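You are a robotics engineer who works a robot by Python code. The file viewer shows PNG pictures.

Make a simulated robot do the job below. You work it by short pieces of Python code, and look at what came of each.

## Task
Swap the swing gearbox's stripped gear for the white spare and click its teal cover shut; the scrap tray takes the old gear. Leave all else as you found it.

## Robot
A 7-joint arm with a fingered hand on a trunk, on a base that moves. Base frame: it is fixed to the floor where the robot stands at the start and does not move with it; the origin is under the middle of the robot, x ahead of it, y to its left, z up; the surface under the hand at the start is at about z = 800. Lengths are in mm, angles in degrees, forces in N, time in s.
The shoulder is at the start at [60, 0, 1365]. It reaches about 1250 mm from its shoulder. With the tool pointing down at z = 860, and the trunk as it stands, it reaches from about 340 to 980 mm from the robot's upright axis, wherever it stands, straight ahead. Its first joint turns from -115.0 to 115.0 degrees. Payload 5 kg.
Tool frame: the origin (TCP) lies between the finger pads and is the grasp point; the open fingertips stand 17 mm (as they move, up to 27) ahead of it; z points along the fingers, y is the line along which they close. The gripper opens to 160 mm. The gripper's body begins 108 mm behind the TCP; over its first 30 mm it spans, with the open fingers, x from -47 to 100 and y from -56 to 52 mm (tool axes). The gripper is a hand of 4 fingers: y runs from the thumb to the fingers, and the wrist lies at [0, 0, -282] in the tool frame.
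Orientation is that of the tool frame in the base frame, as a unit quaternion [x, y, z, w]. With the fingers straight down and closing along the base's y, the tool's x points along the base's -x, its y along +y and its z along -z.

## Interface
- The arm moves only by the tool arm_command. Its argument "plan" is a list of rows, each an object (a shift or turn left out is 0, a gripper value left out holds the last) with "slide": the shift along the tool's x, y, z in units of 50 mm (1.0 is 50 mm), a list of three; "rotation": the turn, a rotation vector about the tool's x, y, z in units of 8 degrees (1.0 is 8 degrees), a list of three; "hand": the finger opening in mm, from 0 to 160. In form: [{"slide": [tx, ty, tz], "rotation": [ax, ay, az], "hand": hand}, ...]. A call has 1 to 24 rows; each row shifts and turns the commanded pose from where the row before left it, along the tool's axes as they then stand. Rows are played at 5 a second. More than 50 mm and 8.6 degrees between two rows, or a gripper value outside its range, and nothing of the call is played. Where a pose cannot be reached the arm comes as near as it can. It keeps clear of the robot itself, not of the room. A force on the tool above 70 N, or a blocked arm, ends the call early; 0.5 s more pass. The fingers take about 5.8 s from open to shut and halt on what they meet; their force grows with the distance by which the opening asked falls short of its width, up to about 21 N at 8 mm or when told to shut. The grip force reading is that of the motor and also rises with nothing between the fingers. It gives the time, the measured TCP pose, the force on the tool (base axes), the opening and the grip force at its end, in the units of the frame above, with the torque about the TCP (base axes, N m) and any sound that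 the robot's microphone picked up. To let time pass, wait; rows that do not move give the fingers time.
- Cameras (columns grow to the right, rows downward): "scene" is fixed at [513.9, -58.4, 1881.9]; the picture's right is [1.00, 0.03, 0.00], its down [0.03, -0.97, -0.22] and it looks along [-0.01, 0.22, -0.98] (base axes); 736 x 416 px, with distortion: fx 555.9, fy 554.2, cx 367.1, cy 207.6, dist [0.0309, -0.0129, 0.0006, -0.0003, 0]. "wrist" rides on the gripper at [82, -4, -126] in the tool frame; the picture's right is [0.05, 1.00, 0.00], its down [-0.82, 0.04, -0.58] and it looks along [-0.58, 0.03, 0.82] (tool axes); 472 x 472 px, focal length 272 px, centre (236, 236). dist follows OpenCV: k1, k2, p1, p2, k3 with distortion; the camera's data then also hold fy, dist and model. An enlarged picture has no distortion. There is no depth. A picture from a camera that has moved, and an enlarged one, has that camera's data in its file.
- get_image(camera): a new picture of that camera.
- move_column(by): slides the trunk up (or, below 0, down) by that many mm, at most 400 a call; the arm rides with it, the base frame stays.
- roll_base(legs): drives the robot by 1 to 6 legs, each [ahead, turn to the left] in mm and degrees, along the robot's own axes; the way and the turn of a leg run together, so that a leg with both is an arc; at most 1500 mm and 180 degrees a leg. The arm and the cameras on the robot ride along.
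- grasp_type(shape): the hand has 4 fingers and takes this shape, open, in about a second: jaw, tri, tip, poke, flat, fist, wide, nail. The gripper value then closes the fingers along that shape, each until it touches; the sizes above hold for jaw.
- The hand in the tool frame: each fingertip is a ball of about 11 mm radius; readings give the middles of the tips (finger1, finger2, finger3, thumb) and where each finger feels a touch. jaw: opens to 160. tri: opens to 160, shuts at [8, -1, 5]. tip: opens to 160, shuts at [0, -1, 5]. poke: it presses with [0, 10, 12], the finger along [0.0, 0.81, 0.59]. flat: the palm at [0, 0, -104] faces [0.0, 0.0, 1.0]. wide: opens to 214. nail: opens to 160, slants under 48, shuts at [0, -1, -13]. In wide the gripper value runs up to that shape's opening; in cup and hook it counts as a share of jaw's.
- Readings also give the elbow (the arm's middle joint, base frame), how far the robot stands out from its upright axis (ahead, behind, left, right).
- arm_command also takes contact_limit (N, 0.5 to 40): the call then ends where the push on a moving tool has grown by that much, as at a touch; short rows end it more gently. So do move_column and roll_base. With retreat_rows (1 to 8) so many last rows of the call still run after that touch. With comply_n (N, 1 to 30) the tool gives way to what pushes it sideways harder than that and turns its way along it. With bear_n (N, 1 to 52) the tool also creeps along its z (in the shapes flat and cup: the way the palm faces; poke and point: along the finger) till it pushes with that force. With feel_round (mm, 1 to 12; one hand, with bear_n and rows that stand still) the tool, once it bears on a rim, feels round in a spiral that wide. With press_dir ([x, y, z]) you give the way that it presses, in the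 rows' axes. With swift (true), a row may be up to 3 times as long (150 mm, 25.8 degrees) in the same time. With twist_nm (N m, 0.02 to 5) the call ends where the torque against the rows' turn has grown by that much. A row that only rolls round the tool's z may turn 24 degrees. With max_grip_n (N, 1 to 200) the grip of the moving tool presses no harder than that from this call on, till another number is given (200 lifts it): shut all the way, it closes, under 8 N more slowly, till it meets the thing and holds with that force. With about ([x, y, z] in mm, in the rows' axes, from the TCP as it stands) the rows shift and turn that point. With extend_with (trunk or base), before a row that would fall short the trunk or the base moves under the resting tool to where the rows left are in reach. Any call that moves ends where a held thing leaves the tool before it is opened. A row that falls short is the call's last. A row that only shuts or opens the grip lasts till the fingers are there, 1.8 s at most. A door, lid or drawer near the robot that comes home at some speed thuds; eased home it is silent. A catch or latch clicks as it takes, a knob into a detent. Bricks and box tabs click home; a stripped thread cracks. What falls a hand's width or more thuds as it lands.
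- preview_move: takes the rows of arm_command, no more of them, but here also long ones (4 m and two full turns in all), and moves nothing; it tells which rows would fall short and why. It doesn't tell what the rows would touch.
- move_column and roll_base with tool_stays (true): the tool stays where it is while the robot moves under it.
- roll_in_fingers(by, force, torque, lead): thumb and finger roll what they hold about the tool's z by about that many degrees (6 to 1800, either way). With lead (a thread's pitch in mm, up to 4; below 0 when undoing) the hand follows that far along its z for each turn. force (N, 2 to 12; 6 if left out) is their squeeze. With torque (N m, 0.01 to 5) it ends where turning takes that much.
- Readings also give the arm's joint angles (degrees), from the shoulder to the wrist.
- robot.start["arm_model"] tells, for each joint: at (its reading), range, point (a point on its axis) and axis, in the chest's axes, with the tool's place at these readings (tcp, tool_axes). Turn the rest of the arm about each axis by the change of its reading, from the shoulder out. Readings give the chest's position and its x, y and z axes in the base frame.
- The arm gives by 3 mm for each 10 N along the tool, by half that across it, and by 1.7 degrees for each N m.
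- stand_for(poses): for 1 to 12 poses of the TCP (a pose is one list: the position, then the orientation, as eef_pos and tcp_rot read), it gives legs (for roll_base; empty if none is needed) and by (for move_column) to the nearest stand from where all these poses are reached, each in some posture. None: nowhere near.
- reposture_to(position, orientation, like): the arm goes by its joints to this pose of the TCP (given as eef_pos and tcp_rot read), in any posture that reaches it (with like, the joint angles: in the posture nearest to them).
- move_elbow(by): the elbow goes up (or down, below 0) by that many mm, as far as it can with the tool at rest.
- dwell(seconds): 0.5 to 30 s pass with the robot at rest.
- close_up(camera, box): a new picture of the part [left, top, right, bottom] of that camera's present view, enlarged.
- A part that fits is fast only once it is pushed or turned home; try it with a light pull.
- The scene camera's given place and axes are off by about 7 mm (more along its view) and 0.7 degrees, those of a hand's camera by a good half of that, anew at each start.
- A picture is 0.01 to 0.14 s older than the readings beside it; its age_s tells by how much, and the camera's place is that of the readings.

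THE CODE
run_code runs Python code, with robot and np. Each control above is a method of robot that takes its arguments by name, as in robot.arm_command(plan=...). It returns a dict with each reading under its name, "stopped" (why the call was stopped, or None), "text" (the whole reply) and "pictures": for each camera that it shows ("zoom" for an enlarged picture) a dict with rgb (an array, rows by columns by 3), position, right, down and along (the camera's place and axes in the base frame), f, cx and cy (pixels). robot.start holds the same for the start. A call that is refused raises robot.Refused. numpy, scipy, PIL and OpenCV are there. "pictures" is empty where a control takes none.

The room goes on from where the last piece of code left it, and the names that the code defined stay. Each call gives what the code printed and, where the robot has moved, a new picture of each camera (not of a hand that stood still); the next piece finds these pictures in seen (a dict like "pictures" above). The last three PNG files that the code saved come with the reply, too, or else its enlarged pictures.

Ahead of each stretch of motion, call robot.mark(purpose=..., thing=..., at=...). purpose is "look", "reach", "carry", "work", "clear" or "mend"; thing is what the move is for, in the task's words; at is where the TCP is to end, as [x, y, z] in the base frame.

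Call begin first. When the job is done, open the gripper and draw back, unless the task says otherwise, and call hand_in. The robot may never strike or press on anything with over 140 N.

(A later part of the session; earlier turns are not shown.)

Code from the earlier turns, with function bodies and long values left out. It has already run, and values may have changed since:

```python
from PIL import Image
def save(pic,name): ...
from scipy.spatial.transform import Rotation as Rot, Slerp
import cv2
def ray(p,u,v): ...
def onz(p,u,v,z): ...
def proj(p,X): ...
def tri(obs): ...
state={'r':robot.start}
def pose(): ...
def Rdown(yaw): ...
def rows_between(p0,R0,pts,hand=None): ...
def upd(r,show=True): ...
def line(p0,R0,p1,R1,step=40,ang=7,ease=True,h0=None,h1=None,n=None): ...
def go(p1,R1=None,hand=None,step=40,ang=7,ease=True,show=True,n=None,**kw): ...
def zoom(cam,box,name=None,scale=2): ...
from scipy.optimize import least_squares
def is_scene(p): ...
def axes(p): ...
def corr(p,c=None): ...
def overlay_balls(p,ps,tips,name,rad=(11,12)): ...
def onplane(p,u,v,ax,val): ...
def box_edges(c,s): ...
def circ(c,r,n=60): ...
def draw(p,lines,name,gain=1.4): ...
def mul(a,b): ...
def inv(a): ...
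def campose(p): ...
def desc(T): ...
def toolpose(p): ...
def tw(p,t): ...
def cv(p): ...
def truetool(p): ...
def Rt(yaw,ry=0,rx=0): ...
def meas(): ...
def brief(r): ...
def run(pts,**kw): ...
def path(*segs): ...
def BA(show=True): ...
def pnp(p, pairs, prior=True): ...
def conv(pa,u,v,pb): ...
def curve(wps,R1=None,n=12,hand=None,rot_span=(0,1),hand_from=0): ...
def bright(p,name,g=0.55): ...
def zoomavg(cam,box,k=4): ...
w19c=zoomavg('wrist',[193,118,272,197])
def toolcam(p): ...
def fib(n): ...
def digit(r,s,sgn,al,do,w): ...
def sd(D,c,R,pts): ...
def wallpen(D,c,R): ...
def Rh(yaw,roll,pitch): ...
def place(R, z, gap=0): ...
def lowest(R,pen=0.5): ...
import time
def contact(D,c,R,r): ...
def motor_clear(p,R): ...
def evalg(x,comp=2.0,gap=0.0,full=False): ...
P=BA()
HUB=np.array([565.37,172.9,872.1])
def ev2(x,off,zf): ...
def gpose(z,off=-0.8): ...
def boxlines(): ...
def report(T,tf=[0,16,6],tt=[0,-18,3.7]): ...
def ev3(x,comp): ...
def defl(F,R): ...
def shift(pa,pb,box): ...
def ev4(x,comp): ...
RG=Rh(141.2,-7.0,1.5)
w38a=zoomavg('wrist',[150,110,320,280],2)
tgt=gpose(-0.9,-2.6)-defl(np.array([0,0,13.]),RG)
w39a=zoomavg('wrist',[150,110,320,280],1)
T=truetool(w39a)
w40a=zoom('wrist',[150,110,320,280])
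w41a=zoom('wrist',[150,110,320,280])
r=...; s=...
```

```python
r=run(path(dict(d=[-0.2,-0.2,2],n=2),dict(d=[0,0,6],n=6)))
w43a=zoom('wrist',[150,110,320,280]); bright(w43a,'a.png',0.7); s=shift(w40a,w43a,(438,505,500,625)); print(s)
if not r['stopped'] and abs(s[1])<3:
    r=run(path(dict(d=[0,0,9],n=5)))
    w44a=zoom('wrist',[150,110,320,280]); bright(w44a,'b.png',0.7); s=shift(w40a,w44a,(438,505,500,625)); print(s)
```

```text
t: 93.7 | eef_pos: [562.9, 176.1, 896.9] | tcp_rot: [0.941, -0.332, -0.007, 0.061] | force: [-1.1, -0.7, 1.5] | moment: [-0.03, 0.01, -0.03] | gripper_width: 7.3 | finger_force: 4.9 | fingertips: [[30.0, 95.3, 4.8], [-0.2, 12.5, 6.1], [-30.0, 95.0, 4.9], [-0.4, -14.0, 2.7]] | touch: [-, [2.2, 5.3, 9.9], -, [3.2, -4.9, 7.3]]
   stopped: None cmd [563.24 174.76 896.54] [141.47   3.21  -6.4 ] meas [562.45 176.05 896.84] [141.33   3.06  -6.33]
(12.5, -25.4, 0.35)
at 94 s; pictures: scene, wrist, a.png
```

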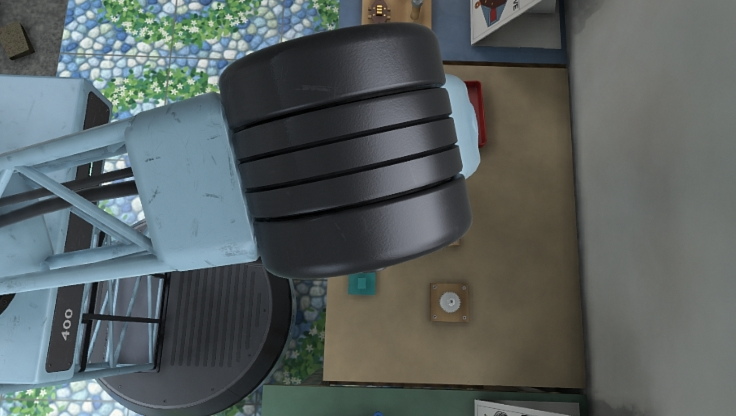

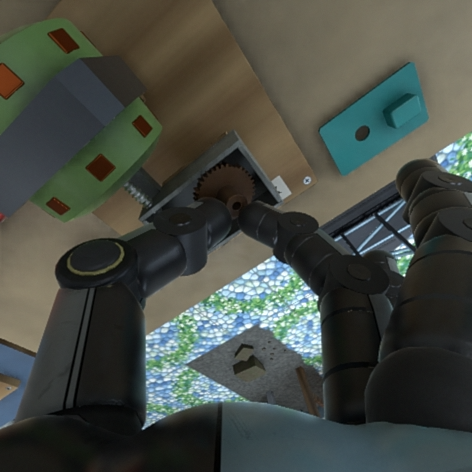

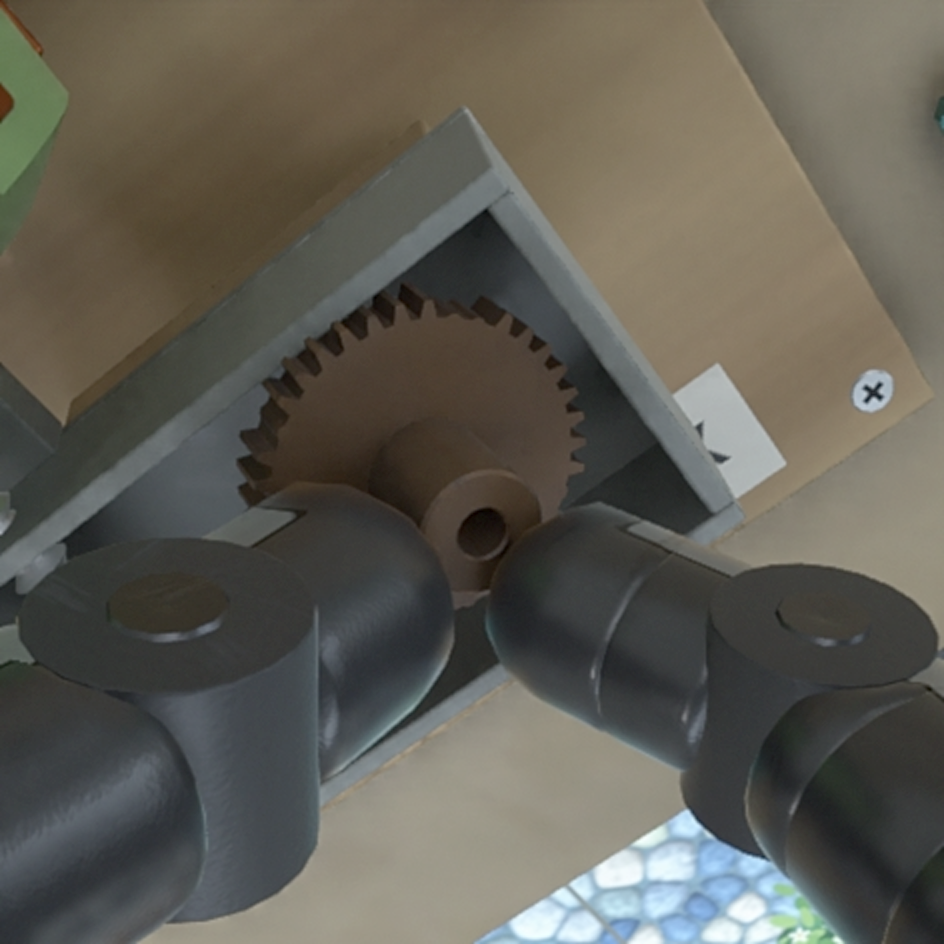

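```python
w43b=zoomavg('wrist',[186,150,266,230],3); bright(w43b,'a.png',0.5)
w43c=zoom('wrist',[150,110,320,280]); print(shift(w43a,w43c,(380,300,560,500)))
q=pnp(w43a,[(P['rim_i3'],487,209),(P['box_b3'],465,106),(P['b_s4'],873,391),(P['rim_i4'],714,516)])
T=truetool(w43a); print(desc(T))
```

```text
(-0.1, -0.1, 0.99)
pnp [ 0.2  -0.09 -0.72 -0.03 -0.01  0.01] [ 1.46 -0.61 -1.97 -0.4   0.1   1.04  0.33  0.3 ]
(array([562.28, 175.68, 897.39]), array([141.34,   3.05,  -6.3 ]))
at 94 s; pictures: a.png
```

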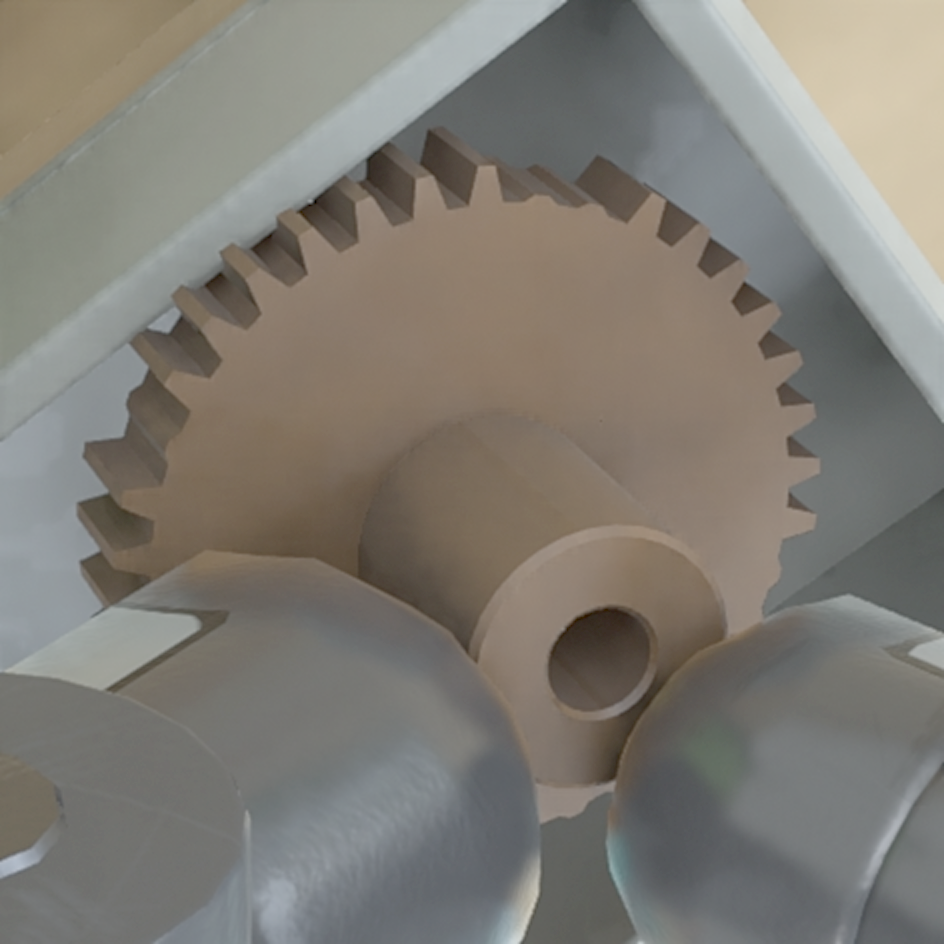

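```python
def circ3(c,ax,r,n=360):
    ax=np.array(ax,float);ax/=np.linalg.norm(ax);a=np.cross(ax,[0,1,0]);a/=np.linalg.norm(a);b=np.cross(ax,a);t=np.linspace(0,2*np.pi,n)[:,None]
    return np.array(c)+r*(a*np.cos(t)+b*np.sin(t))
def cres(q,c,ax,r,uv):
    out=[]
    for u,v in uv:
        o,d=ray(q,u,v); X=o+d*((c-o)@ax)/(d@ax); out.append(np.linalg.norm(X-c)-r)
    return out
q19=cv(w19c)
tips19=[(181,291),(184,349),(188,239),(203,186),(225,134),(258,87),(196,405),(242,503),(278,546),(787,83),(745,42),(699,5)]
bot19=[(190,258),(191,313),(197,201),(214,149),(237,98),(271,50),(775,55),(732,13)]
base19=[(521,202),(450,228),(408,285),(600,238),(632,290)]
top19=[(391,410),(649,412),(520,282),(520,536),(430,500),(611,501)]
Z=np.array([0,0,1.])
def f(x): 
    c=np.array([x[4],x[5],0]); return np.r_[cres(q19,c+Z*x[0],Z,x[1],tips19),cres(q19,c+Z*x[0],Z,x[2],base19),cres(q19,c+Z*870.45,Z,x[2],top19),cres(q19,c+Z*x[3],Z,x[1],bot19)]
s=least_squares(f,[853,19,7,848,565.4,172.9]); print(s.x,np.abs(s.fun).max())
HT,RT,RH,HB=870.45-s.x[0],s.x[1],s.x[2],870.45-s.x[3]
tips=[(488,166),(424,178),(363,200),(305,233),(253,275),(207,324),(167,380),(125,498),(118,556),(660,198),(705,230),(746,268),(778,312),(801,360),(815,412),(820,465),(814,520)]
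bot=[(437,127),(383,147),(340,181),(285,214),(227,249),(177,291),(133,343),(84,450),(78,508),(81,567),(603,156)]
base=[(500,408),(440,425),(385,478),(360,550),(560,432)]
top=[(620,525),(550,540),(495,595),(470,660),(700,565),(728,625),(560,786),(610,782)]
q=cv(w43b)
def g_(x):
    ax=np.array([x[3],x[4],1]);ax/=np.linalg.norm(ax);c=x[:3]
    return np.r_[cres(q,c-HT*ax,ax,RT,tips),cres(q,c-HB*ax,ax,RT,bot),cres(q,c-HT*ax,ax,RH,base),cres(q,c,ax,RH,top),(proj(q,c)-[602,663])/18]
s=least_squares(g_,[567,172,885,-.2,0],loss='soft_l1',f_scale=.15); print(s.x,s.fun)
ax=np.r_[s.x[3:],1];ax/=np.linalg.norm(ax);c=s.x[:3]
print('top',c-HUB,'bottom',c-HB*ax-HUB,'tilt',np.degrees(np.arccos(ax[2])),'in tool',T[1].inv().apply(c-T[0]))
B=circ3(c-HB*ax,ax,RT)-HUB; print(B[B[:,0].argmax()],B[B[:,0].argmin()],B[B[:,1].argmax()],B[B[:,1].argmin()])
for t in ([2.2,5.3,9.9],[3.2,-4.9,7.3],[0,12.5,6],[-.4,-14,2.9]): print(T[0]+T[1].apply(t)-HUB)
def drawv(p,lines,name,g=.55):
    im=(255*(np.asarray(p['rgb'])/255.)**g).astype(np.uint8).copy(); q=cv(p)
    for L in lines: cv2.polylines(im,[(proj(q,np.array(L))*16).round().astype(np.int32)],False,(255,0,0),1,cv2.LINE_AA,4)
    Image.fromarray(im).save(name)
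drawv(w43b,[circ3(c-HB*ax,ax,RT),circ3(c-HT*ax,ax,RT),circ3(c-HT*ax,ax,RH),circ3(c,ax,RH),circ3(c-HB*ax,ax,2.7),circ(P['ax1'],1.6)]+boxlines()[:2],'a.png')
```

```text
[854.71  19.95   6.94 848.53 565.33 173.07] 0.22000501618745627
[566.42 169.91 887.62  -0.14  -0.26] [ 0.06  0.04  0.04  0.02 -0.02 -0.    0.09 -0.05 -0.08  0.03 -0.12 -0.08 -0.04  0.02  0.04  0.05 -0.12  0.39 -0.12 -1.09 -1.29 -0.89 -0.46 -0.04  0.4   0.3
  0.23  0.25  0.4   0.24 -0.04 -0.09  0.11  0.    0.25  0.05 -0.02 -0.24  0.02 -0.    0.01 -0.12 -0.25]
top [ 1.05 -2.99 15.52] bottom [ 3.91  2.52 -5.5 ] tilt 16.449905322989228 in tool [ 6.56  0.71 10.1 ]
[23.69  2.01 -2.93] [-15.86   3.19  -8.02] [ 3.32 21.83 -0.52] [  4.68 -16.79 -10.45]
[-5.21 -3.78 16.15]
[ 2.07  3.76 17.55]
[-11.21  -7.54  20.82]
[ 5.18 13.52 20.73]
at 94 s; pictures: a.png
```

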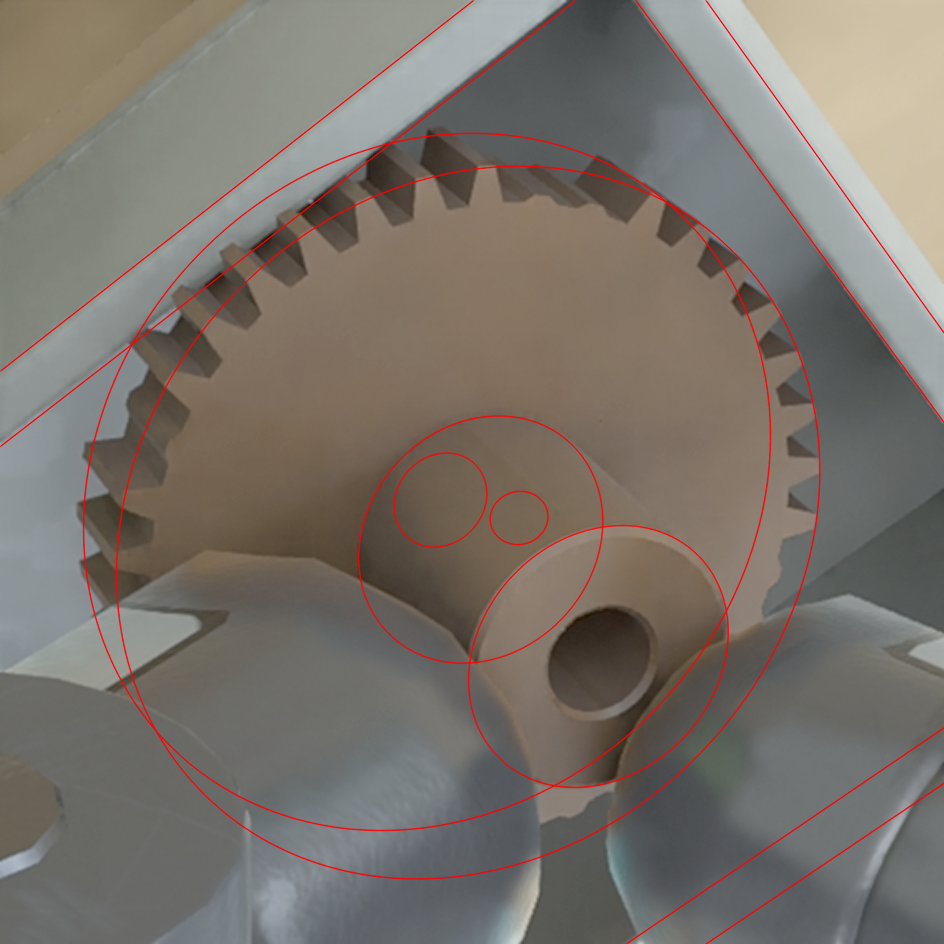

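```python
G_top=c-HUB; G_ax=ax.copy(); T43=T
PROF=np.array([[2.8,0.5],[3.3,0],[19.6,0],[19.6,6],[7,6],[7,22],[2.8,22]])
EA=PROF;EB=np.roll(PROF,-1,0);ED=EB-EA;EL=(ED**2).sum(1)
rr,zz=np.meshgrid(np.arange(0,45,.05),np.arange(-20,45,.05),indexing='ij');Q=np.stack([rr,zz],-1)
best=np.full(rr.shape,1e9);vec=np.zeros(Q.shape);ins=np.zeros(rr.shape,bool)
for a,d,l,b in zip(EA,ED,EL,EB):
    t=np.clip(((Q-a)@d)/l,0,1);v=Q+1e-4-(a+t[...,None]*d);n=np.linalg.norm(v,axis=-1);m=n<best;best[m]=n[m];vec[m]=v[m]
    if d[1]!=0: ins^=((a[1]>zz+1e-4)!=(b[1]>zz+1e-4))&(rr+1e-4<a[0]+(zz-a[1])*d[0]/d[1])
sg=np.where(ins,-1,1);SD=best*sg;NV=vec/best[...,None]*sg[...,None]
def gsdf(L):
    r=np.hypot(L[...,0],L[...,1])+1e-9;i=np.clip(np.round(r/.05).astype(int),0,899);j=np.clip(np.round((L[...,2]+20)/.05).astype(int),0,1299)
    n=NV[i,j];d=SD[i,j]+n[...,0]*(r-i*.05)+n[...,1]*(L[...,2]+20-j*.05)
    return d,np.stack([n[...,0]*L[...,0]/r,n[...,0]*L[...,1]/r,n[...,1]],-1)
STAT=np.vstack([circ([0,y,z],r_,7)[:-1] for y in(0,26.3) for z,r_ in((-6.2,1.6),(-8,2.45),(-12,2.45),(-17,2.45))])
RIMP=np.vstack([circ([0,0,0],19.6,19)[:-1],circ([0,0,6],19.6,19)[:-1]]);COM=np.array([0,0,5.3])
def simulate(plan,par,Tend,x0=None,R0=None,gap0=None,log=()):
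    # plan(t)-> hand position, rotation, opening limit (centre distance) or None for squeeze
    B=len(par);mp,ma,mt=[par[:,i] for i in range(3)];dt=4e-4;m=1e-5*3;I=m*130;W=np.array([0,0,-.11])
    if R0 is None: R0=Rot.align_vectors([G_ax],[[0,0,1]])[0]
    R=np.repeat(R0.as_matrix()[None],B,0);x=np.repeat([(G_top-G_ax*(22-5.3)+[-.35,0,0]) if x0 is None else x0],B,0)+par[:,3:6]
    v=np.zeros((B,3));w=np.zeros((B,3));gap=np.full(B,gap0 or 26.5);fd=np.zeros((B,2,3))
    nS=len(STAT);nP=2+6+nS;N=nP+3*len(RIMP);S=np.zeros((B,N,3));TS=np.zeros((B,2));rad=np.r_[11,13,np.zeros(nP-2)]
    mu=np.c_[np.repeat(mp[:,None],8,1),np.repeat(ma[:,None],N-8,1)];out=[]
    for k in range(int(Tend/dt)):
        t=k*dt
        if k%5==0: hp,hR,lim,H=plan(t);hM=hR.as_matrix()
        yv=hM[:,1];cf=hp+hM@[0,-.75,6]+yv*gap[:,None]/2+fd[:,0];ct=hp+hM@[-.2,-.75,3.2]-yv*gap[:,None]/2+fd[:,1]
        nf=np.array([[a,-.7,13.7] for a in(-6,0,6)])@hM.T;nt=np.array([[a,-2.7,15.4] for a in(-7,0,7)])@hM.T
        Pw=np.concatenate([cf[:,None],ct[:,None],cf[:,None]+nf,ct[:,None]+nt,np.broadcast_to(STAT,(B,nS,3))],1)
        dP=Pw-Pp if k else 0*Pw;Pp=Pw
        d,n=gsdf((Pw-x[:,None])@R+COM);n=-n@R.transpose(0,2,1);pen=rad-d;cp=Pw+n*(d+np.maximum(pen,0)/2*(rad>0))[...,None]
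        rp=(RIMP-COM)@R.transpose(0,2,1)+x[:,None];low=rp[...,2]<0;e=np.eye(3)
        pen=np.c_[pen,np.where(low,abs(rp[...,0])-23,-1),np.where(low,-22.2-rp[...,1],-1),-23.7-rp[...,2]]
        n=np.concatenate([n,-np.sign(rp[...,:1])*e[0],0*rp+e[1],0*rp+e[2]],1);cp=np.concatenate([cp,rp,rp,rp],1)
        pen=np.maximum(pen,0);Fn=12*pen;Fn[:,:2]=.46*pen[:,:2]**2.5
        arm=cp-x[:,None];rel=(v[:,None]+np.cross(w[:,None],arm))*dt;rel[:,:nP]-=dP
        S-=8*rel;S-=n*(S*n).sum(-1,keepdims=True);sn=np.linalg.norm(S,axis=-1)+1e-9
        TS-=100*(w[:,None]*n[:,:2]).sum(-1)*dt;sn[:,:2]=np.hypot(sn[:,:2],TS/mt[:,None]);sc=np.minimum(1,mu*Fn/sn);S*=sc[...,None];TS*=sc[:,:2]
        F=Fn[...,None]*n+S;M=np.cross(arm,F).sum(1)+(TS[...,None]*n[:,:2]).sum(1)
        dm=.3 if t<.05 else .02
        v=(v+dt*(F.sum(1)+W)/m)*(1-dm-.05);w=(w+dt*M/I/2)*(1-dm);x=x+v*dt;R=Rot.from_rotvec(w*dt).as_matrix()@R
        Ff=-np.stack([F[:,0]+F[:,2:5].sum(1),F[:,1]+F[:,5:8].sum(1)],1);sq=(Ff[:,0]-Ff[:,1])@yv/2;net=Ff.sum(1,keepdims=True)
        fd+=.02*(.08*(Ff-(Ff@yv)[...,None]*yv)+.2*net-fd)
        gap+=dt*(np.clip(15*(sq-H),-20,20) if lim is None else np.clip(50*(lim+sq/2.6-gap),-27,27))
        if any(abs(t-l)<dt/2 for l in log) or k==int(Tend/dt)-1: out.append(np.c_[x-R@COM,np.degrees(np.arcsin(R[:,:2,2])),gap,net[:,0]])
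    return out
par=np.array([[mp,ma,mt,0,0,0] for mp in(.5,.7,.9,1.2) for ma in(.1,.3,.6) for mt in(3,8)])
h0=T43[0]-HUB
t0=time.time();o=simulate(lambda t:(h0,T43[1],None,5),par,.5);print(time.time()-t0);print(np.c_[par[:,:3],o[-1]])
```

```text
0.9450294971466064
[[  0.5    0.1    3.     1.73  -0.86  -7.52  20.57 -19.54  18.88   0.     0.     0.  ]
 [  0.5    0.1    8.     3.55   0.17  -5.74  -5.24 -14.08  21.74  -1.23  -0.8    4.84]
 [  0.5    0.3    3.     3.79   1.83  -4.8   -8.67 -16.71  23.39  -1.69  -0.92   4.11]
 [  0.5    0.3    8.     3.79   1.84  -4.81  -8.68 -16.59  23.52  -1.65  -0.91   4.02]
 [  0.5    0.6    3.     3.69   2.06  -4.75  -8.46 -16.89  23.76  -1.49  -0.92   3.9 ]
 [  0.5    0.6    8.     3.69   2.06  -4.76  -8.47 -16.85  23.79  -1.47  -0.91   3.89]
 [  0.7    0.1    3.     3.66   1.95  -4.85  -8.87 -14.47  25.46  -0.96  -0.73   2.53]
 [  0.7    0.1    8.     3.66   1.96  -4.85  -8.78 -14.38  25.54  -0.94  -0.71   2.47]
 [  0.7    0.3    3.     3.65   2.09  -4.8   -8.84 -14.84  25.42  -0.94  -0.71   2.65]
 [  0.7    0.3    8.     3.64   2.11  -4.81  -8.67 -14.71  25.53  -0.88  -0.66   2.55]
 [  0.7    0.6    3.     3.65   2.15  -4.8   -8.73 -14.94  25.43  -0.87  -0.68   2.64]
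 [  0.7    0.6    8.     3.64   2.16  -4.81  -8.61 -14.82  25.52  -0.82  -0.65   2.56]
 [  0.9    0.1    3.     3.65   1.93  -4.89  -8.66 -14.12  25.59  -0.87  -0.64   2.49]
 [  0.9    0.1    8.     3.65   1.93  -4.9   -8.66 -14.11  25.59  -0.87  -0.64   2.49]
 [  0.9    0.3    3.     3.63   2.12  -4.83  -8.58 -14.55  25.56  -0.84  -0.6    2.63]
 [  0.9    0.3    8.     3.63   2.12  -4.83  -8.58 -14.55  25.56  -0.84  -0.6    2.63]
 [  0.9    0.6    3.     3.63   2.15  -4.83  -8.53 -14.62  25.56  -0.81  -0.6    2.64]
 [  0.9    0.6    8.     3.63   2.15  -4.83  -8.53 -14.62  25.56  -0.81  -0.6    2.64]
 [  1.2    0.1    3.     3.65   1.93  -4.9   -8.65 -14.08  25.59  -0.86  -0.63   2.51]
 [  1.2    0.1    8.     3.65   1.93  -4.9   -8.65 -14.08  25.59  -0.86  -0.63   2.51]
 [  1.2    0.3    3.     3.63   2.12  -4.84  -8.57 -14.54  25.56  -0.83  -0.59   2.65]
 [  1.2    0.3    8.     3.63   2.12  -4.84  -8.57 -14.54  25.56  -0.83  -0.59   2.65]
 [  1.2    0.6    3.     3.63   2.15  -4.83  -8.52 -14.6   25.56  -0.81  -0.59   2.66]
 [  1.2    0.6    8.     3.63   2.15  -4.83  -8.52 -14.6   25.56  -0.81  -0.59   2.66]]
at 94 s; pictures: none, as the robot has not moved
```

```python
par=np.array([[mp,ma,mt,0,0,0] for mp in(.6,.8,1.1) for ma in(.1,.25,.5,.9) for mt in(3,8)])
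def mkplan(keys,h0=None,R0=None):
    # keys: (t, dp, rotvec(world,deg), lim, H)
    if h0 is None: h0,R0=T43[0]-HUB,T43[1]
    ts=np.array([k[0] for k in keys]);D=np.array([np.r_[k[1],k[2]] for k in keys],float);piv=R0.apply([0,0,5])
    def plan(t):
        d=np.array([np.interp(t,ts,D[:,j]) for j in range(6)]);k=keys[max(0,np.searchsorted(ts,t,'right')-1)];Q=Rot.from_rotvec(d[3:],degrees=True)
        return h0+piv+d[:3]-Q.apply(piv),Q*R0,k[3],k[4]
    return plan
z3_=[0,0,0]
def show(name,keys,Tend,log=()):
    o=simulate(mkplan(keys),par,Tend,log=log);print(name);print(np.round(np.hstack([par[:,:3]]+[a[:,:6] for a in o]),1))
show('release',[(0,z3_,z3_,None,5),(.2,z3_,z3_,40,5)],3)
show('drag+y',[(0,z3_,z3_,None,5),(.2,z3_,z3_,None,5),(2,[-1,13,0],z3_,None,5),(2.2,[-1,13,0],z3_,40,5)],4.5,log=(1,2.1))
show('lift',[(0,z3_,z3_,None,5),(.2,z3_,z3_,None,5),(1,[0,0,6],z3_,None,5)],2)
```

```text
release
[[  0.6   0.1   3.   -0.5   0.3 -10.5  23.9 -13.7  40. ]
 [  0.6   0.1   8.   -0.5   0.3 -10.5  23.5 -14.1  40. ]
 [  0.6   0.2   3.   -0.5   0.3 -11.1  18.6 -10.6  40. ]
 [  0.6   0.2   8.   -0.5   0.3 -11.1  18.6 -10.6  40. ]
 [  0.6   0.5   3.   -0.6   0.3 -10.6  23.6 -12.5  40. ]
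 [  0.6   0.5   8.   -0.5   0.3 -10.6  23.2 -13.   40. ]
 [  0.6   0.9   3.   -0.3   0.2  -8.8  49.3  -4.3  40. ]
 [  0.6   0.9   8.   -0.3   0.1  -8.8  49.5  -2.5  40. ]
 [  0.8   0.1   3.    0.    0.6 -10.5   0.  -28.   40. ]
 [  0.8   0.1   8.    0.    0.6 -10.5  -0.  -28.   40. ]
 [  0.8   0.2   3.   -0.5   0.3 -11.3  16.4  -9.7  40. ]
 [  0.8   0.2   8.   -0.5   0.3 -11.4  16.3  -9.4  40. ]
 [  0.8   0.5   3.   -0.6   0.3 -10.6  23.7 -12.5  40. ]
 [  0.8   0.5   8.   -0.6   0.3 -10.6  23.7 -12.4  40. ]
 [  0.8   0.9   3.   -0.5   0.2  -9.2  43.1  -5.5  40. ]
 [  0.8   0.9   8.   -0.3   0.3  -8.8  48.9  -7.7  40. ]
 [  1.1   0.1   3.    0.    0.6 -10.8  -0.  -25.2  40. ]
 [  1.1   0.1   8.    0.    0.6 -10.5  -0.  -28.   40. ]
 [  1.1   0.2   3.   -0.5   0.3 -11.3  16.3  -9.6  40. ]
 [  1.1   0.2   8.   -0.5   0.3 -11.4  16.   -9.4  40. ]
 [  1.1   0.5   3.   -0.6   0.3 -10.6  23.7 -12.4  40. ]
 [  1.1   0.5   8.   -0.5   0.3 -10.6  23.2 -13.   40. ]
 [  1.1   0.9   3.   -0.1   0.4  -8.6  49.7  -6.   40. ]
 [  1.1   0.9   8.   -0.3   0.3  -8.8  48.5  -9.9  40. ]]
drag+y
[[  0.6   0.1   3.    3.5   0.8  -6.   -5.4   2.6  21.9  -0.2  -0.1  -8.7  50.7  -0.3   0.   -0.4  -0.2  -9.   40.8  21.9  40. ]
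 [  0.6   0.1   8.    3.6   1.1  -5.9  -6.1   2.7  22.8   1.2   0.8  -8.1  33.   21.1   2.1   0.7   1.3  -8.8  22.9  41.6  40. ]
 [  0.6   0.2   3.    4.    1.5  -5.5  -9.3   1.2  23.7   3.1   0.9  -6.5   4.5  29.8   9.3   1.3   2.5  -8.7  22.4  41.8  40. ]
 [  0.6   0.2   8.    4.    1.5  -5.5  -9.1   1.3  23.8   3.1   0.9  -6.5   4.6  29.5   9.1   0.8   1.3  -8.7  14.3  47.5  40. ]
 [  0.6   0.5   3.    4.    1.7  -5.5  -9.3   0.9  24.    3.5   1.4  -6.5   0.7  30.6  10.7   0.8   1.4  -8.7  23.3  41.8  40. ]
 [  0.6   0.5   8.    4.    1.7  -5.5  -9.3   1.   24.1   3.3   1.5  -6.7   1.8  29.9  10.5   0.8   1.4  -8.7  24.2  41.5  40. ]
 [  0.6   0.9   3.    3.9   2.1  -5.4  -9.8  -0.2  24.3   4.    2.7  -6.4  -5.9  27.7  10.8   1.4   1.8  -8.5  29.2  37.2  40. ]
 [  0.6   0.9   8.    3.9   2.1  -5.5  -9.7   0.2  24.5   3.9   3.3  -5.9  -3.4  28.4  12.4   1.4   2.1  -8.5  24.1  42.3  40. ]
 [  0.8   0.1   3.    4.    2.9  -5.3 -10.1  -1.9  25.3   3.2   0.6  -6.1   4.1  34.1  11.4   1.    1.4  -8.6  10.   48.7  40. ]
 [  0.8   0.1   8.    3.9   3.4  -5.1 -10.5  -3.1  25.5   2.9   0.4  -6.2   6.2  33.   10.5   1.    1.6  -8.5  17.   46.9  40. ]
 [  0.8   0.2   3.    4.    1.7  -5.5  -9.1   1.5  24.9   2.9   1.   -6.5   5.4  32.2  11.1   1.3   2.7  -8.7  18.6  44.2  40. ]
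 [  0.8   0.2   8.    4.    1.7  -5.5  -9.1   1.5  24.9   2.9   1.1  -6.6   5.8  31.   10.6   0.9   1.3  -8.7  14.9  47.2  40. ]
 [  0.8   0.5   3.    3.9   1.9  -5.5  -9.4   1.1  25.2   3.1   1.4  -6.7   3.9  32.1  11.9   1.9   2.5  -8.7  21.3  43.4  40. ]
 [  0.8   0.5   8.    3.9   1.9  -5.5  -9.4   1.1  25.3   2.9   1.6  -6.9   5.2  30.3  11.3   1.6   2.4  -8.7  25.1  40.6  40. ]
 [  0.8   0.9   3.    3.8   2.2  -5.5  -9.7   0.4  25.5   3.9   3.   -5.2  -3.3  30.4  12.8   1.4   1.8  -8.4  25.   41.4  40. ]
 [  0.8   0.9   8.    3.8   2.2  -5.4  -9.8   0.5  25.5   3.8   3.9  -5.4  -2.8  28.   13.3   1.3   2.2  -8.5  26.1  40.6  40. ]
 [  1.1   0.1   3.    3.9   3.9  -5.  -10.8  -4.4  25.8   3.2   5.7  -5.5  -6.    7.1  23.6   2.9   2.9  -5.  -14.4  -0.6  40. ]
 [  1.1   0.1   8.    3.8   4.4  -4.9 -10.7  -5.5  25.9   4.1   7.9  -5.  -11.7   1.6  25.3   3.1   4.   -4.7 -18.3   0.6  40. ]
 [  1.1   0.2   3.    3.9   2.9  -5.3 -10.4  -1.8  25.8   3.1   3.1  -7.5   4.1  26.7  15.7   1.4   2.9  -8.7  12.6  47.4  40. ]
 [  1.1   0.2   8.    3.9   3.   -5.2 -10.6  -2.1  25.8   3.2   3.6  -7.4   2.4  23.9  16.4   1.    3.   -8.7  11.6  48.6  40. ]
 [  1.1   0.5   3.    3.9   2.   -5.4 -10.1   0.5  25.7   2.3   0.9  -6.4   6.9  34.   12.7   0.8   1.3  -8.7  16.3  45.4  40. ]
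 [  1.1   0.5   8.    3.9   2.   -5.4 -10.2   0.5  25.7   2.9   1.9  -7.1   6.5  30.   12.7   0.7   1.1  -8.8  22.5  41.3  40. ]
 [  1.1   0.9   3.    3.8   2.2  -5.4 -10.1   0.2  25.8   3.9   3.7  -5.6  -8.1  20.   20.6   1.1   2.2  -8.5  20.8  43.7  40. ]
 [  1.1   0.9   8.    3.8   2.2  -5.4 -10.2   0.2  25.8   3.9   3.8  -5.6  -8.1  19.8  20.7   1.1   2.4  -8.5  20.4  43.8  40. ]]
lift
[[  0.6   0.1   3.   -0.1  -0.1  -8.7  33.7 -33.1 -10.5]
 [  0.6   0.1   8.   -0.1   0.2  -8.7  33.9 -32.6 -10.2]
 [  0.6   0.2   3.    0.6  -0.4  -8.6  41.8 -22.8  -6.1]
 [  0.6   0.2   8.   -0.3   0.3  -8.9  37.  -27.9  -9.9]
 [  0.6   0.5   3.    3.6   1.2  -5.7   1.  -13.   10.6]
 [  0.6   0.5   8.    3.7   1.1  -5.7   0.9 -13.   10.6]
 [  0.6   0.9   3.    3.8   2.2  -3.8  -5.4 -17.   13.1]
 [  0.6   0.9   8.    3.8   2.2  -3.8  -5.5 -16.9  13.1]
 [  0.8   0.1   3.    1.7  -1.4  -6.4   2.7  -0.7  11.1]
 [  0.8   0.1   8.    2.6  -1.7  -6.3   1.4  -1.3  11. ]
 [  0.8   0.2   3.    2.7  -1.4  -6.3   0.   -1.1  11.1]
 [  0.8   0.2   8.    2.9  -1.4  -6.2  -0.1  -1.6  11.1]
 [  0.8   0.5   3.    3.9   1.2  -3.6  -8.8 -15.3  15.5]
 [  0.8   0.5   8.    3.9   1.3  -3.6  -8.9 -15.6  15.5]
 [  0.8   0.9   3.    3.8   2.   -3.7  -7.4 -17.4  14.9]
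 [  0.8   0.9   8.    3.8   2.1  -3.7  -7.4 -17.4  14.9]
 [  1.1   0.1   3.    9.    1.9   0.8 -28.8 -18.8  17.1]
 [  1.1   0.1   8.    8.9   2.2   1.2 -29.5 -19.6  17.5]
 [  1.1   0.2   3.    8.2   2.7   0.4 -26.1 -20.9  17.1]
 [  1.1   0.2   8.    8.5   2.5   0.6 -27.2 -20.4  17.1]
 [  1.1   0.5   3.    7.6   3.3   0.  -23.9 -22.4  17.1]
 [  1.1   0.5   8.    7.7   3.2   0.1 -24.2 -22.3  17.1]
 [  1.1   0.9   3.    4.3   3.3  -2.5 -11.9 -22.2  17. ]
 [  1.1   0.9   8.    4.5   3.3  -2.4 -12.7 -22.3  17.1]]
at 94 s; pictures: none, as the robot has not moved
```

```python
STAT=np.vstack([circ([0,y,-6.2],1.6,7)[:-1] for y in(0,26.3)]+[circ([0,0,z],2.4,5)[:-1] for z in(-8,)]+[[0,23.9,z] for z in(-8,-11,-14)])
def cross(a,b): return np.stack([a[...,1]*b[...,2]-a[...,2]*b[...,1],a[...,2]*b[...,0]-a[...,0]*b[...,2],a[...,0]*b[...,1]-a[...,1]*b[...,0]],-1)
NF=np.array([[a,-.7,13.7] for a in(-6,0,6)]);NT=np.array([[a,-2.7,15.4] for a in(-7,0,7)])
WN=np.array([[-1,0,0],[-1,0,0],[1,0,0],[1,0,0],[0,1,0],[0,0,1.]]);WZ=np.array([0,6,0,6,6,0])-5.3;WD=np.array([23,23,23,23,22.2,23.7])
def simb(ts,D,lims,par,log=(),H=5):
    B=len(par);mp,ma,mt=[par[:,i] for i in range(3)];dt=4e-4;m=3e-5;I=m*130;W=np.array([0,0,-.11])
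    R=np.repeat(Rot.align_vectors([G_ax],[[0,0,1]])[0].as_matrix()[None],B,0);x=G_top-G_ax*16.7+[-.35,0,0]+par[:,3:6]
    h0,R0=T43[0]-HUB,T43[1];piv=R0.apply([0,0,5])
    v=np.zeros((B,3));w=np.zeros((B,3));gap=np.full(B,26.);fd=np.zeros((B,2,3))
    nS=len(STAT);nP=8+nS;N=nP+6;S=np.zeros((B,N,3));TS=np.zeros((B,2));rad=np.r_[11,13,np.zeros(nP-2)]
    mu=np.c_[np.repeat(mp[:,None],8,1),np.repeat(ma[:,None],N-8,1)];out=[];K=int(ts[-1]/dt);fmax=np.zeros(B)
    for k in range(K):
        t=k*dt
        if k%4==0:
            i=np.searchsorted(ts,t,'right')-1;u=(t-ts[i])/(ts[i+1]-ts[i]);d=D[:,i]*(1-u)+D[:,i+1]*u;Q=Rot.from_rotvec(d[:,3:],degrees=True)
            hp=h0+piv+d[:,:3]-Q.apply(piv)+par[:,3:6];hM=(Q*R0).as_matrix();lim=lims[i];yv=hM[:,:,1];hT=hM.transpose(0,2,1);nf=NF@hT;nt=NT@hT;a0=hp+hM@[0,-.75,6];a1=hp+hM@[-.2,-.75,3.2]
        cf=a0+yv*gap[:,None]/2+fd[:,0];ct=a1-yv*gap[:,None]/2+fd[:,1]
        Pw=np.concatenate([cf[:,None],ct[:,None],cf[:,None]+nf,ct[:,None]+nt,np.broadcast_to(STAT,(B,nS,3))],1)
        dP=Pw-Pp if k else 0*Pw;Pp=Pw
        d,n=gsdf((Pw-x[:,None])@R+COM);n=-n@R.transpose(0,2,1);pen=rad-d;cp=Pw+n*(d+np.maximum(pen,0)/2*(rad>0))[...,None]
        az=R[:,None,:,2];e=-WN+az*(WN*az).sum(-1,keepdims=True);e/=np.linalg.norm(e,axis=-1,keepdims=True)+1e-3;rp=x[:,None]+az*WZ[:,None]+19.6*e
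        pen=np.c_[pen,np.where(rp[...,2]<0,-(rp*WN).sum(-1)-WD,-1)];n=np.concatenate([n,0*rp+WN],1);cp=np.concatenate([cp,rp],1)
        pen=np.maximum(pen,0);Fn=12*pen;Fn[:,:2]=.46*pen[:,:2]**2.5
        arm=cp-x[:,None];rel=(v[:,None]+cross(w[:,None],arm))*dt;rel[:,:nP]-=dP
        S-=8*rel;S-=n*(S*n).sum(-1,keepdims=True);sn=np.sqrt((S*S).sum(-1))+1e-9
        TS-=100*(w[:,None]*n[:,:2]).sum(-1)*dt;sn[:,:2]=np.hypot(sn[:,:2],TS/mt[:,None]);sc=np.minimum(1,mu*Fn/sn);S*=sc[...,None];TS*=sc[:,:2]
        F=Fn[...,None]*n+S;M=cross(arm,F).sum(1)+(TS[...,None]*n[:,:2]).sum(1)
        dm=.3 if t<.03 else .02
        v=(v+dt*(F.sum(1)+W)/m)*(1-dm-.05);w=(w+dt*M/I/2)*(1-dm);x=x+v*dt;R=Rot.from_rotvec(w*dt).as_matrix()@R
        Ff=-np.stack([F[:,0]+F[:,2:5].sum(1),F[:,1]+F[:,5:8].sum(1)],1);sq=((Ff[:,0]-Ff[:,1])*yv).sum(-1)/2;net=Ff.sum(1,keepdims=True)
        fd+=.02*(.08*(Ff-(Ff*yv[:,None]).sum(-1,keepdims=True)*yv[:,None])+.2*net-fd);fmax=np.maximum(fmax,np.abs(fd.mean(1)).max(1)/.24)
        gap+=dt*(np.clip(15*(sq-H),-20,20) if lim is None else np.clip(50*(lim+sq/2.6-gap),-27,27));gap=np.maximum(gap,21)
        if any(abs(t-l)<dt/2 for l in log) or k==K-1: out.append(np.c_[x-R@COM,np.degrees(np.arcsin(R[:,:2,2])),gap,fmax])
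    return out
par=np.array([[mp,ma,mt,0,0,0] for mp,mt in((.7,4),(1,6)) for ma in(.15,.4,.8)])
def trial(X,log=(0.9,)):
    n=len(X);D=np.zeros((n,5,6));D[:,2]=X[:,:6];D[:,3]=X[:,6:12];D[:,4]=X[:,6:12]
    o=simb([0,.05,.45,.9,1.5],np.repeat(D,len(par),0),[None,None,None,40],np.tile(par,(n,1)),log);return [a.reshape(n,len(par),-1) for a in o]
def score(o):
    a,b=o;return (np.maximum(0,9-b[...,1])+.15*np.hypot(b[...,3],b[...,4])+.3*np.maximum(0,9-a[...,1])+.2*np.maximum(0,b[...,6]-10))
rng=np.random.default_rng(0)
mu_=np.array([0,4,-2,8,-3,0,0,10,-3,12,-5,0.]);sg_=np.array([3,3,2,7,7,7]*2,float)
t0=time.time()
X=mu_+sg_*rng.standard_normal((60,12));o=trial(X);sc=score(o).mean(1);i=np.argsort(sc);print(time.time()-t0,sc[i[:8]]);print(X[i[:4]]);print(np.round(np.hstack([a[i[0]] for a in o]),1))
ALL=[X,sc]
```

```text
10.07308030128479 [11.43 11.5  11.85 12.14 12.3  12.49 12.57 12.79]
[[ -0.89   2.97  -7.01   1.99  -4.33  10.61   0.48  14.2   -3.79  10.23 -32.3    3.24]
 [  0.38   3.6   -0.72   8.73  -6.75   2.53   3.91  12.84  -4.41   3.14  -9.36   0.29]
 [ -0.32   8.35  -3.04   4.21   6.55   3.82   2.93   8.93  -1.5    7.2   -9.73   4.17]
 [ -0.5    5.42   0.75  11.73   4.48  -3.34   2.31   9.83  -0.85   4.98 -10.46   8.88]]
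[[ 2.7  1.7 -8.6 20.3 43.8 21.  20.   3.3  4.4 -7.7 -3.7 26.7 37.2 20. ]
 [ 3.8  5.  -5.3  9.6 19.6 21.9 20.6  3.5  3.7 -7.2 -4.3 25.2 38.1 20.6]
 [ 3.8  6.  -5.5  2.2  6.6 24.8 20.7  3.8  5.6 -6.6 -2.3  4.1 38.6 20.7]
 [ 2.9  4.7 -9.3 21.2 31.  21.  20.7  3.   4.6 -7.8 -3.2 26.6 37.2 20.7]
 [ 3.7  4.9 -5.6 10.2 21.1 22.5 21.1  3.5  3.5 -7.1 -4.7 24.5 38.7 21.1]
 [ 3.7  5.1 -6.1  6.3 27.1 21.  21.3  3.6  4.4 -7.7 -0.9 23.6 37.2 21.3]]
at 94 s; pictures: none, as the robot has not moved
```

```python
t0=time.time()
for it in range(7):
    i=np.argsort(ALL[1])[:12];El=ALL[0][i];X=El[:8].mean(0)+(El.std(0)*1.0+sg_*.25)*rng.standard_normal((60,12))
    o=trial(X);sc=score(o).mean(1);ALL=[np.vstack([ALL[0],X]),np.r_[ALL[1],sc]];print(round(time.time()-t0),np.sort(sc)[:5])
i=np.argsort(ALL[1])[:4];print(ALL[0][i]);o=trial(ALL[0][i[:2]],log=(.25,.45,.7,.9))
for j in range(2): print(np.round(np.hstack([a[j][:,:6] for a in o]),0))
```

```text
11 [10.89 10.9  10.99 11.49 11.74]
22 [10.91 10.92 11.2  11.26 11.33]
34 [10.65 10.78 10.9  11.28 11.77]
47 [ 9.42  9.77  9.77 10.21 10.26]
58 [8.16 9.44 9.61 9.66 9.8 ]
69 [6.48 6.91 7.11 7.69 7.9 ]
80 [7.05 7.46 8.03 8.08 8.33]
[[  6.84   8.06  -1.54  17.97 -10.62  11.19   3.41  18.38  -3.68  20.41 -14.82  21.19]
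 [  2.89   9.63  -2.34   5.78 -12.72  -5.58   2.18  13.35  -2.06  31.57 -13.33  20.93]
 [  5.36   8.8   -2.59  14.23 -18.32  19.45   0.23  13.    -6.8   22.33 -14.05  42.32]
 [  3.46   8.    -1.17 -10.48 -15.36  15.68  -2.12  12.69  -3.35  22.95 -19.76  39.52]]
[[  2.   1.  -7.  20.   5.  23.   1.   1.  -9.  27.  38.  21.   3.   8. -12.  15.  34.  21.   3.  11. -11.   9.  41.  21.   3.  11. -12.  -5.  34.  37.]
 [  4.   2.  -6.   3.  -2.  23.   2.   2.  -9.  31.  32.  21.   3.   5.  -9.  21.  43.  21.   3.   8.  -8.  16.  50.  21.   3.  10. -11.  -3.  33.  37.]
 [  4.   2.  -6.  -0.  -3.  24.   4.   5.  -7.   3.   5.  21.   4.   6.  -7.   3.   9.  25.   4.   5.  -5.   8.  15.  28.   4.   4.  -7.   1.  13.  39.]
 [  3.   2.  -7.   8.  -1.  23.   1.   1.  -9.  29.  37.  21.   3.   8. -12.  15.  34.  21.   3.  11. -11.   9.  41.  21.   3.  10. -12.  -5.  34.  37.]
 [  4.   2.  -6.   3.  -2.  23.   2.   2.  -9.  33.  30.  21.   3.   6. -10.  26.  37.  21.   3.   9.  -9.  22.  43.  21.   3.   9. -12.   6.  33.  37.]
 [  4.   2.  -6.   0.  -3.  24.   4.   5.  -7.   4.   3.  21.   4.   6.  -7.   4.   6.  24.   4.   6.  -6.   5.   8.  28.   4.   6.  -7.   2.   4.  41.]]
[[  4.   2.  -6.  -5.   0.  24.  -0.  -0.  -9.  28.  21.  21.   1.   1.  -9.  25.  42.  21.   3.   8. -11.  20.  36.  21.   4.   9. -10. -15.  32.  37.]
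 [  4.   2.  -6.  -7.  -1.  25.   2.   1.  -8.  17.  28.  22.   3.   5. -10.  16.  41.  21.   3.   9. -11.  18.  38.  21.   3.  10. -11. -13.  32.  37.]
 [  4.   2.  -6.  -9.  -1.  25.   4.   2.  -7.  -4.  21.  22.   3.   5.  -8.   1.  46.  21.   4.   7.  -9.   2.  51.  21.   3.   7. -10. -10.  37.  37.]
 [  4.   2.  -6.  -6.  -1.  25.   1.   1.  -8.  20.  24.  21.   3.   6. -10.  20.  34.  21.   3.  10. -11.  14.  38.  21.   3.   9. -11. -15.  32.  37.]
 [  4.   2.  -6.  -8.  -2.  25.   4.   2.  -7.   2.  21.  22.   3.   6. -10.  19.  35.  21.   3.   9. -11.  15.  39.  21.   3.   9. -11. -14.  32.  37.]
 [  4.   2.  -6.  -9.  -2.  26.   4.   2.  -6.  -5.  20.  23.   4.   5.  -8.  -2.  26.  21.   4.   6.  -7.   3.  37.  21.   4.   5.  -8.  -3.  29.  37.]]
at 94 s; pictures: none, as the robot has not moved
```

```python
STAT=np.vstack([circ([0,0,-6.2],1.6,9)[:-1],circ([0,0,-8],2.55,13)[:-1]])
def simb(ts,D,lims,par,log=(),H=5,init=None):
    B=len(par);mp,ma,mt=[par[:,i] for i in range(3)];dt=3e-4;m=3e-5;I=m*130;W=np.array([0,0,-.11])
    top,gax,h0,R0,g0=init if init is not None else (G_top+[-.35,0,0],G_ax,T43[0]-HUB,T43[1],26.)
    R=np.repeat(Rot.align_vectors([gax],[[0,0,1]])[0].as_matrix()[None],B,0);x=top-np.array(gax)*16.7+par[:,3:6];piv=R0.apply([0,0,5])
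    v=np.zeros((B,3));w=np.zeros((B,3));gap=np.full(B,g0);fd=np.zeros((B,2,3))
    nS=len(STAT);nP=8+nS;N=nP+7;S=np.zeros((B,N,3));TS=np.zeros((B,2));rad=np.r_[11,13,np.zeros(nP-2)]
    mu=np.c_[np.repeat(mp[:,None],8,1),np.repeat(ma[:,None],N-8,1)];out=[];K=int(ts[-1]/dt);fmax=np.zeros(B)
    for k in range(K):
        t=k*dt
        if k%4==0:
            i=np.searchsorted(ts,t,'right')-1;u=(t-ts[i])/(ts[i+1]-ts[i]);d=D[:,i]*(1-u)+D[:,i+1]*u;Q=Rot.from_rotvec(d[:,3:],degrees=True)
            hp=h0+piv+d[:,:3]-Q.apply(piv)+par[:,3:6];hM=(Q*R0).as_matrix();lim=lims[i];yv=hM[:,:,1];hT=hM.transpose(0,2,1);nf=NF@hT;nt=NT@hT;a0=hp+hM@[0,-1.2,6];a1=hp+hM@[-.2,-1.2,3.3]
        cf=a0+yv*gap[:,None]/2+fd[:,0];ct=a1-yv*gap[:,None]/2+fd[:,1]
        Pw=np.concatenate([cf[:,None],ct[:,None],cf[:,None]+nf,ct[:,None]+nt,np.broadcast_to(STAT,(B,nS,3))],1)
        dP=Pw-Pp if k else 0*Pw;Pp=Pw
        d,n=gsdf((Pw-x[:,None])@R+COM);n=-n@R.transpose(0,2,1);pen=rad-d;cp=Pw+n*(d+np.maximum(pen,0)/2*(rad>0))[...,None]
        az=R[:,None,:,2];e=-WN+az*(WN*az).sum(-1,keepdims=True);e/=np.linalg.norm(e,axis=-1,keepdims=True)+1e-2;rp=x[:,None]+az*WZ[:,None]+19.6*e
        lc=x-4.8*az[:,0];dr=-lc*[1,1,0];dr/=np.linalg.norm(dr,axis=1,keepdims=True)+1e-6;e2=dr-az[:,0]*(dr*az[:,0]).sum(1,keepdims=True);e2/=np.linalg.norm(e2,axis=1,keepdims=True)+1e-6
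        lp=lc+2.8*e2;ra=np.interp(lp[:,2],[-8,-6.2],[2.55,1.6]);lpen=np.where((lp[:,2]<-6.6)&(np.hypot(lc[:,0],lc[:,1])<1.6),ra-(lp*dr).sum(1),-1);ln=np.where(lp[:,2:]>-8,dr*.89+[0,0,.45],dr)
        pen=np.c_[pen,np.where(rp[...,2]<0,-(rp*WN).sum(-1)-WD,-1),2*lpen];n=np.concatenate([n,0*rp+WN,ln[:,None]],1);cp=np.concatenate([cp,rp,lp[:,None]],1)
        pen=np.maximum(pen,0);Fn=25*pen;Fn[:,:2]=.46*pen[:,:2]**2.5
        arm=cp-x[:,None];rel=(v[:,None]+cross(w[:,None],arm))*dt;rel[:,:nP]-=dP
        S-=15*rel;S-=n*(S*n).sum(-1,keepdims=True);sn=np.sqrt((S*S).sum(-1))+1e-9
        TS-=100*(w[:,None]*n[:,:2]).sum(-1)*dt;sn[:,:2]=np.hypot(sn[:,:2],TS/mt[:,None]);sc=np.minimum(1,mu*Fn/sn);S*=sc[...,None];TS*=sc[:,:2]
        F=Fn[...,None]*n+S;M=cross(arm,F).sum(1)+(TS[...,None]*n[:,:2]).sum(1)
        dm=.3 if t<.03 else .01
        v=(v+dt*(F.sum(1)+W)/m)*(1-dm-.03);w=(w+dt*M/I/2)*(1-dm);x=x+v*dt;R=Rot.from_rotvec(w*dt).as_matrix()@R
        Ff=-np.stack([F[:,0]+F[:,2:5].sum(1),F[:,1]+F[:,5:8].sum(1)],1);sq=((Ff[:,0]-Ff[:,1])*yv).sum(-1)/2;net=Ff.sum(1,keepdims=True)
        fd+=.015*(.08*(Ff-(Ff*yv[:,None]).sum(-1,keepdims=True)*yv[:,None])+.25*net-fd)
        gap+=dt*(np.clip(15*(sq-H),-20,20) if lim is None else np.clip(50*(lim+sq/2.6-gap),-27,27));gap=np.maximum(gap,21)
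        if any(abs(t-l)<=dt/2 for l in log) or k==K-1:
            tp=x+16.7*R[:,:,2];out.append(np.c_[x-R@COM,np.degrees(np.arcsin(R[:,:2,2])),gap,np.linalg.norm(fd.mean(1),axis=1)/.27,((tp-hp)[:,None]@hM)[:,0]])
    return out
par=np.array([[mp,ma,mt,dx,dy,0] for mp,mt in((.6,4),(.9,6)) for ma in(.1,.3,.8) for dx,dy in((0,0),(0,1))])
cands=[[0,0,0,0,0,0],[-3,-1,0,0,0,0],[-3,1,-1,0,0,0],[-2,0,-2,0,0,0],[-4,-3,-1,0,0,0],[-3,1,-1,-6,5,0],[-2,2,-3,0,0,0],[-4,2,-2,-6,5,0]]
D=np.zeros((len(cands),4,6));D[:,2]=cands;D[:,3]=cands
o=simb([0,.05,.6,2.6],np.repeat(D,len(par),0),[None,None,35],np.tile(par,(len(cands),1)),log=(.6,))
for j,cn in enumerate(cands):
    a,b=[v.reshape(len(cands),len(par),-1)[j] for v in o];print(cn,'\n foot',np.round(np.hypot(a[:,0],a[:,1]),1),'\n z',np.round(b[:,2]),'\n tilt',np.round(np.hypot(b[:,3],b[:,4])))
```

```text
[0, 0, 0, 0, 0, 0] 
 foot [4.4 4.8 4.2 4.6 4.2 4.6 4.4 4.8 4.1 4.5 4.1 4.6] 
 z [-10.  -9.  -9.  -9.  -9.  -9.  -5.  -5.  -9.  -9. -10. -10.] 
 tilt [27. 28. 29. 29. 51. 51. 17. 17. 29. 27. 27. 16.]
[-3, -1, 0, 0, 0, 0] 
 foot [4.8 5.  4.4 4.7 4.4 4.7 3.4 3.8 3.6 4.1 3.8 4.2] 
 z [ -9.  -8.  -9. -10.  -9.  -9.  -9.  -9.  -9.  -9. -11. -12.] 
 tilt [48. 39. 29. 27. 29. 48. 29. 30. 30. 27. 12.  8.]
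[-3, 1, -1, 0, 0, 0] 
 foot [4.3 4.5 4.  4.4 4.  4.4 3.7 4.2 3.9 4.4 4.  4.4] 
 z [ -9.  -8.  -9. -10. -10. -11. -11. -11. -13. -24. -11. -12.] 
 tilt [32. 36. 27. 16. 17. 14. 10. 12.  7.  0. 10.  7.]
[-2, 0, -2, 0, 0, 0] 
 foot [4.  4.2 4.  4.4 4.  4.5 3.4 3.7 3.9 4.4 4.  4.4] 
 z [ -9. -10.  -9. -10. -10.  -5.  -9.  -9. -11. -12.  -5.  -5.] 
 tilt [29. 29. 27. 28. 15.  9. 28. 30. 12. 10.  9.  8.]
[-4, -3, -1, 0, 0, 0] 
 foot [4.7 4.7 4.3 3.8 3.6 3.8 2.1 2.  2.2 2.3 2.7 2.9] 
 z [ -9. -10.  -8.  -9.  -5.  -5. -10. -10. -10. -10.  -5.  -5.] 
 tilt [28. 27. 52. 29. 16. 15. 23. 28. 27. 26. 14. 13.]
[-3, 1, -1, -6, 5, 0] 
 foot [4.4 4.5 4.4 4.6 4.3 4.6 2.4 2.2 3.1 3.4 3.7 4.1] 
 z [ -9.  -9. -10. -10.  -5.  -9. -11. -12.  -6. -14.  -5.  -5.] 
 tilt [28. 30. 26. 28. 14. 51. 12.  8.  7.  5.  8.  8.]
[-2, 2, -3, 0, 0, 0] 
 foot [4.2 4.4 4.  4.5 4.1 4.5 3.8 4.1 4.  4.5 4.  4.5] 
 z [ -9.  -8. -10. -10.  -9. -10. -10. -12. -11. -12. -11. -11.] 
 tilt [32. 46. 27. 27. 28. 16. 22.  9. 11.  9. 13. 13.]
[-4, 2, -2, -6, 5, 0] 
 foot [4.5 4.5 4.4 4.4 4.3 4.3 0.3 0.3 2.8 3.  3.7 4.1] 
 z [ -9.  -8. -10.  -9.  -5.  -5. -10. -11.  -6.  -6.  -5.  -5.] 
 tilt [29. 30. 28. 27. 14. 15. 25. 10. 10.  9. 10. 10.]
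at 94 s; pictures: none, as the robot has not moved
```

```python
robot.mark(purpose='mend',thing='stripped gear',at=[559.8,176.7,896.6])
r=run(path(dict(d=[-2.6,1,-0.8],n=3)))
w45a=zoom('wrist',[150,110,320,280]); bright(w45a,'a.png',0.7)
w45b=zoom('wrist',[186,150,266,230]); bright(w45b,'b.png',0.5)
```

```text
t: 94.8 | eef_pos: [560.1, 176.3, 896.3] | tcp_rot: [0.941, -0.332, -0.007, 0.061] | force: [-1.3, -0.2, 2.0] | moment: [-0.06, 0.0, 0.0] | gripper_width: 6.2 | finger_force: 4.8 | fingertips: [[30.1, 108.6, -2.4], [-0.2, 12.5, 6.1], [-29.7, 108.7, -2.8], [-0.4, -14.0, 2.7]] | touch: [-, [2.1, 4.9, 9.4], -, [3.6, -4.8, 7.7]]
   stopped: None cmd [560.64 175.76 895.74] [141.47   3.21  -6.4 ] meas [559.71 176.85 896.33] [141.3    3.04  -6.38]
at 95 s; pictures: scene, wrist, a.png, b.png
```

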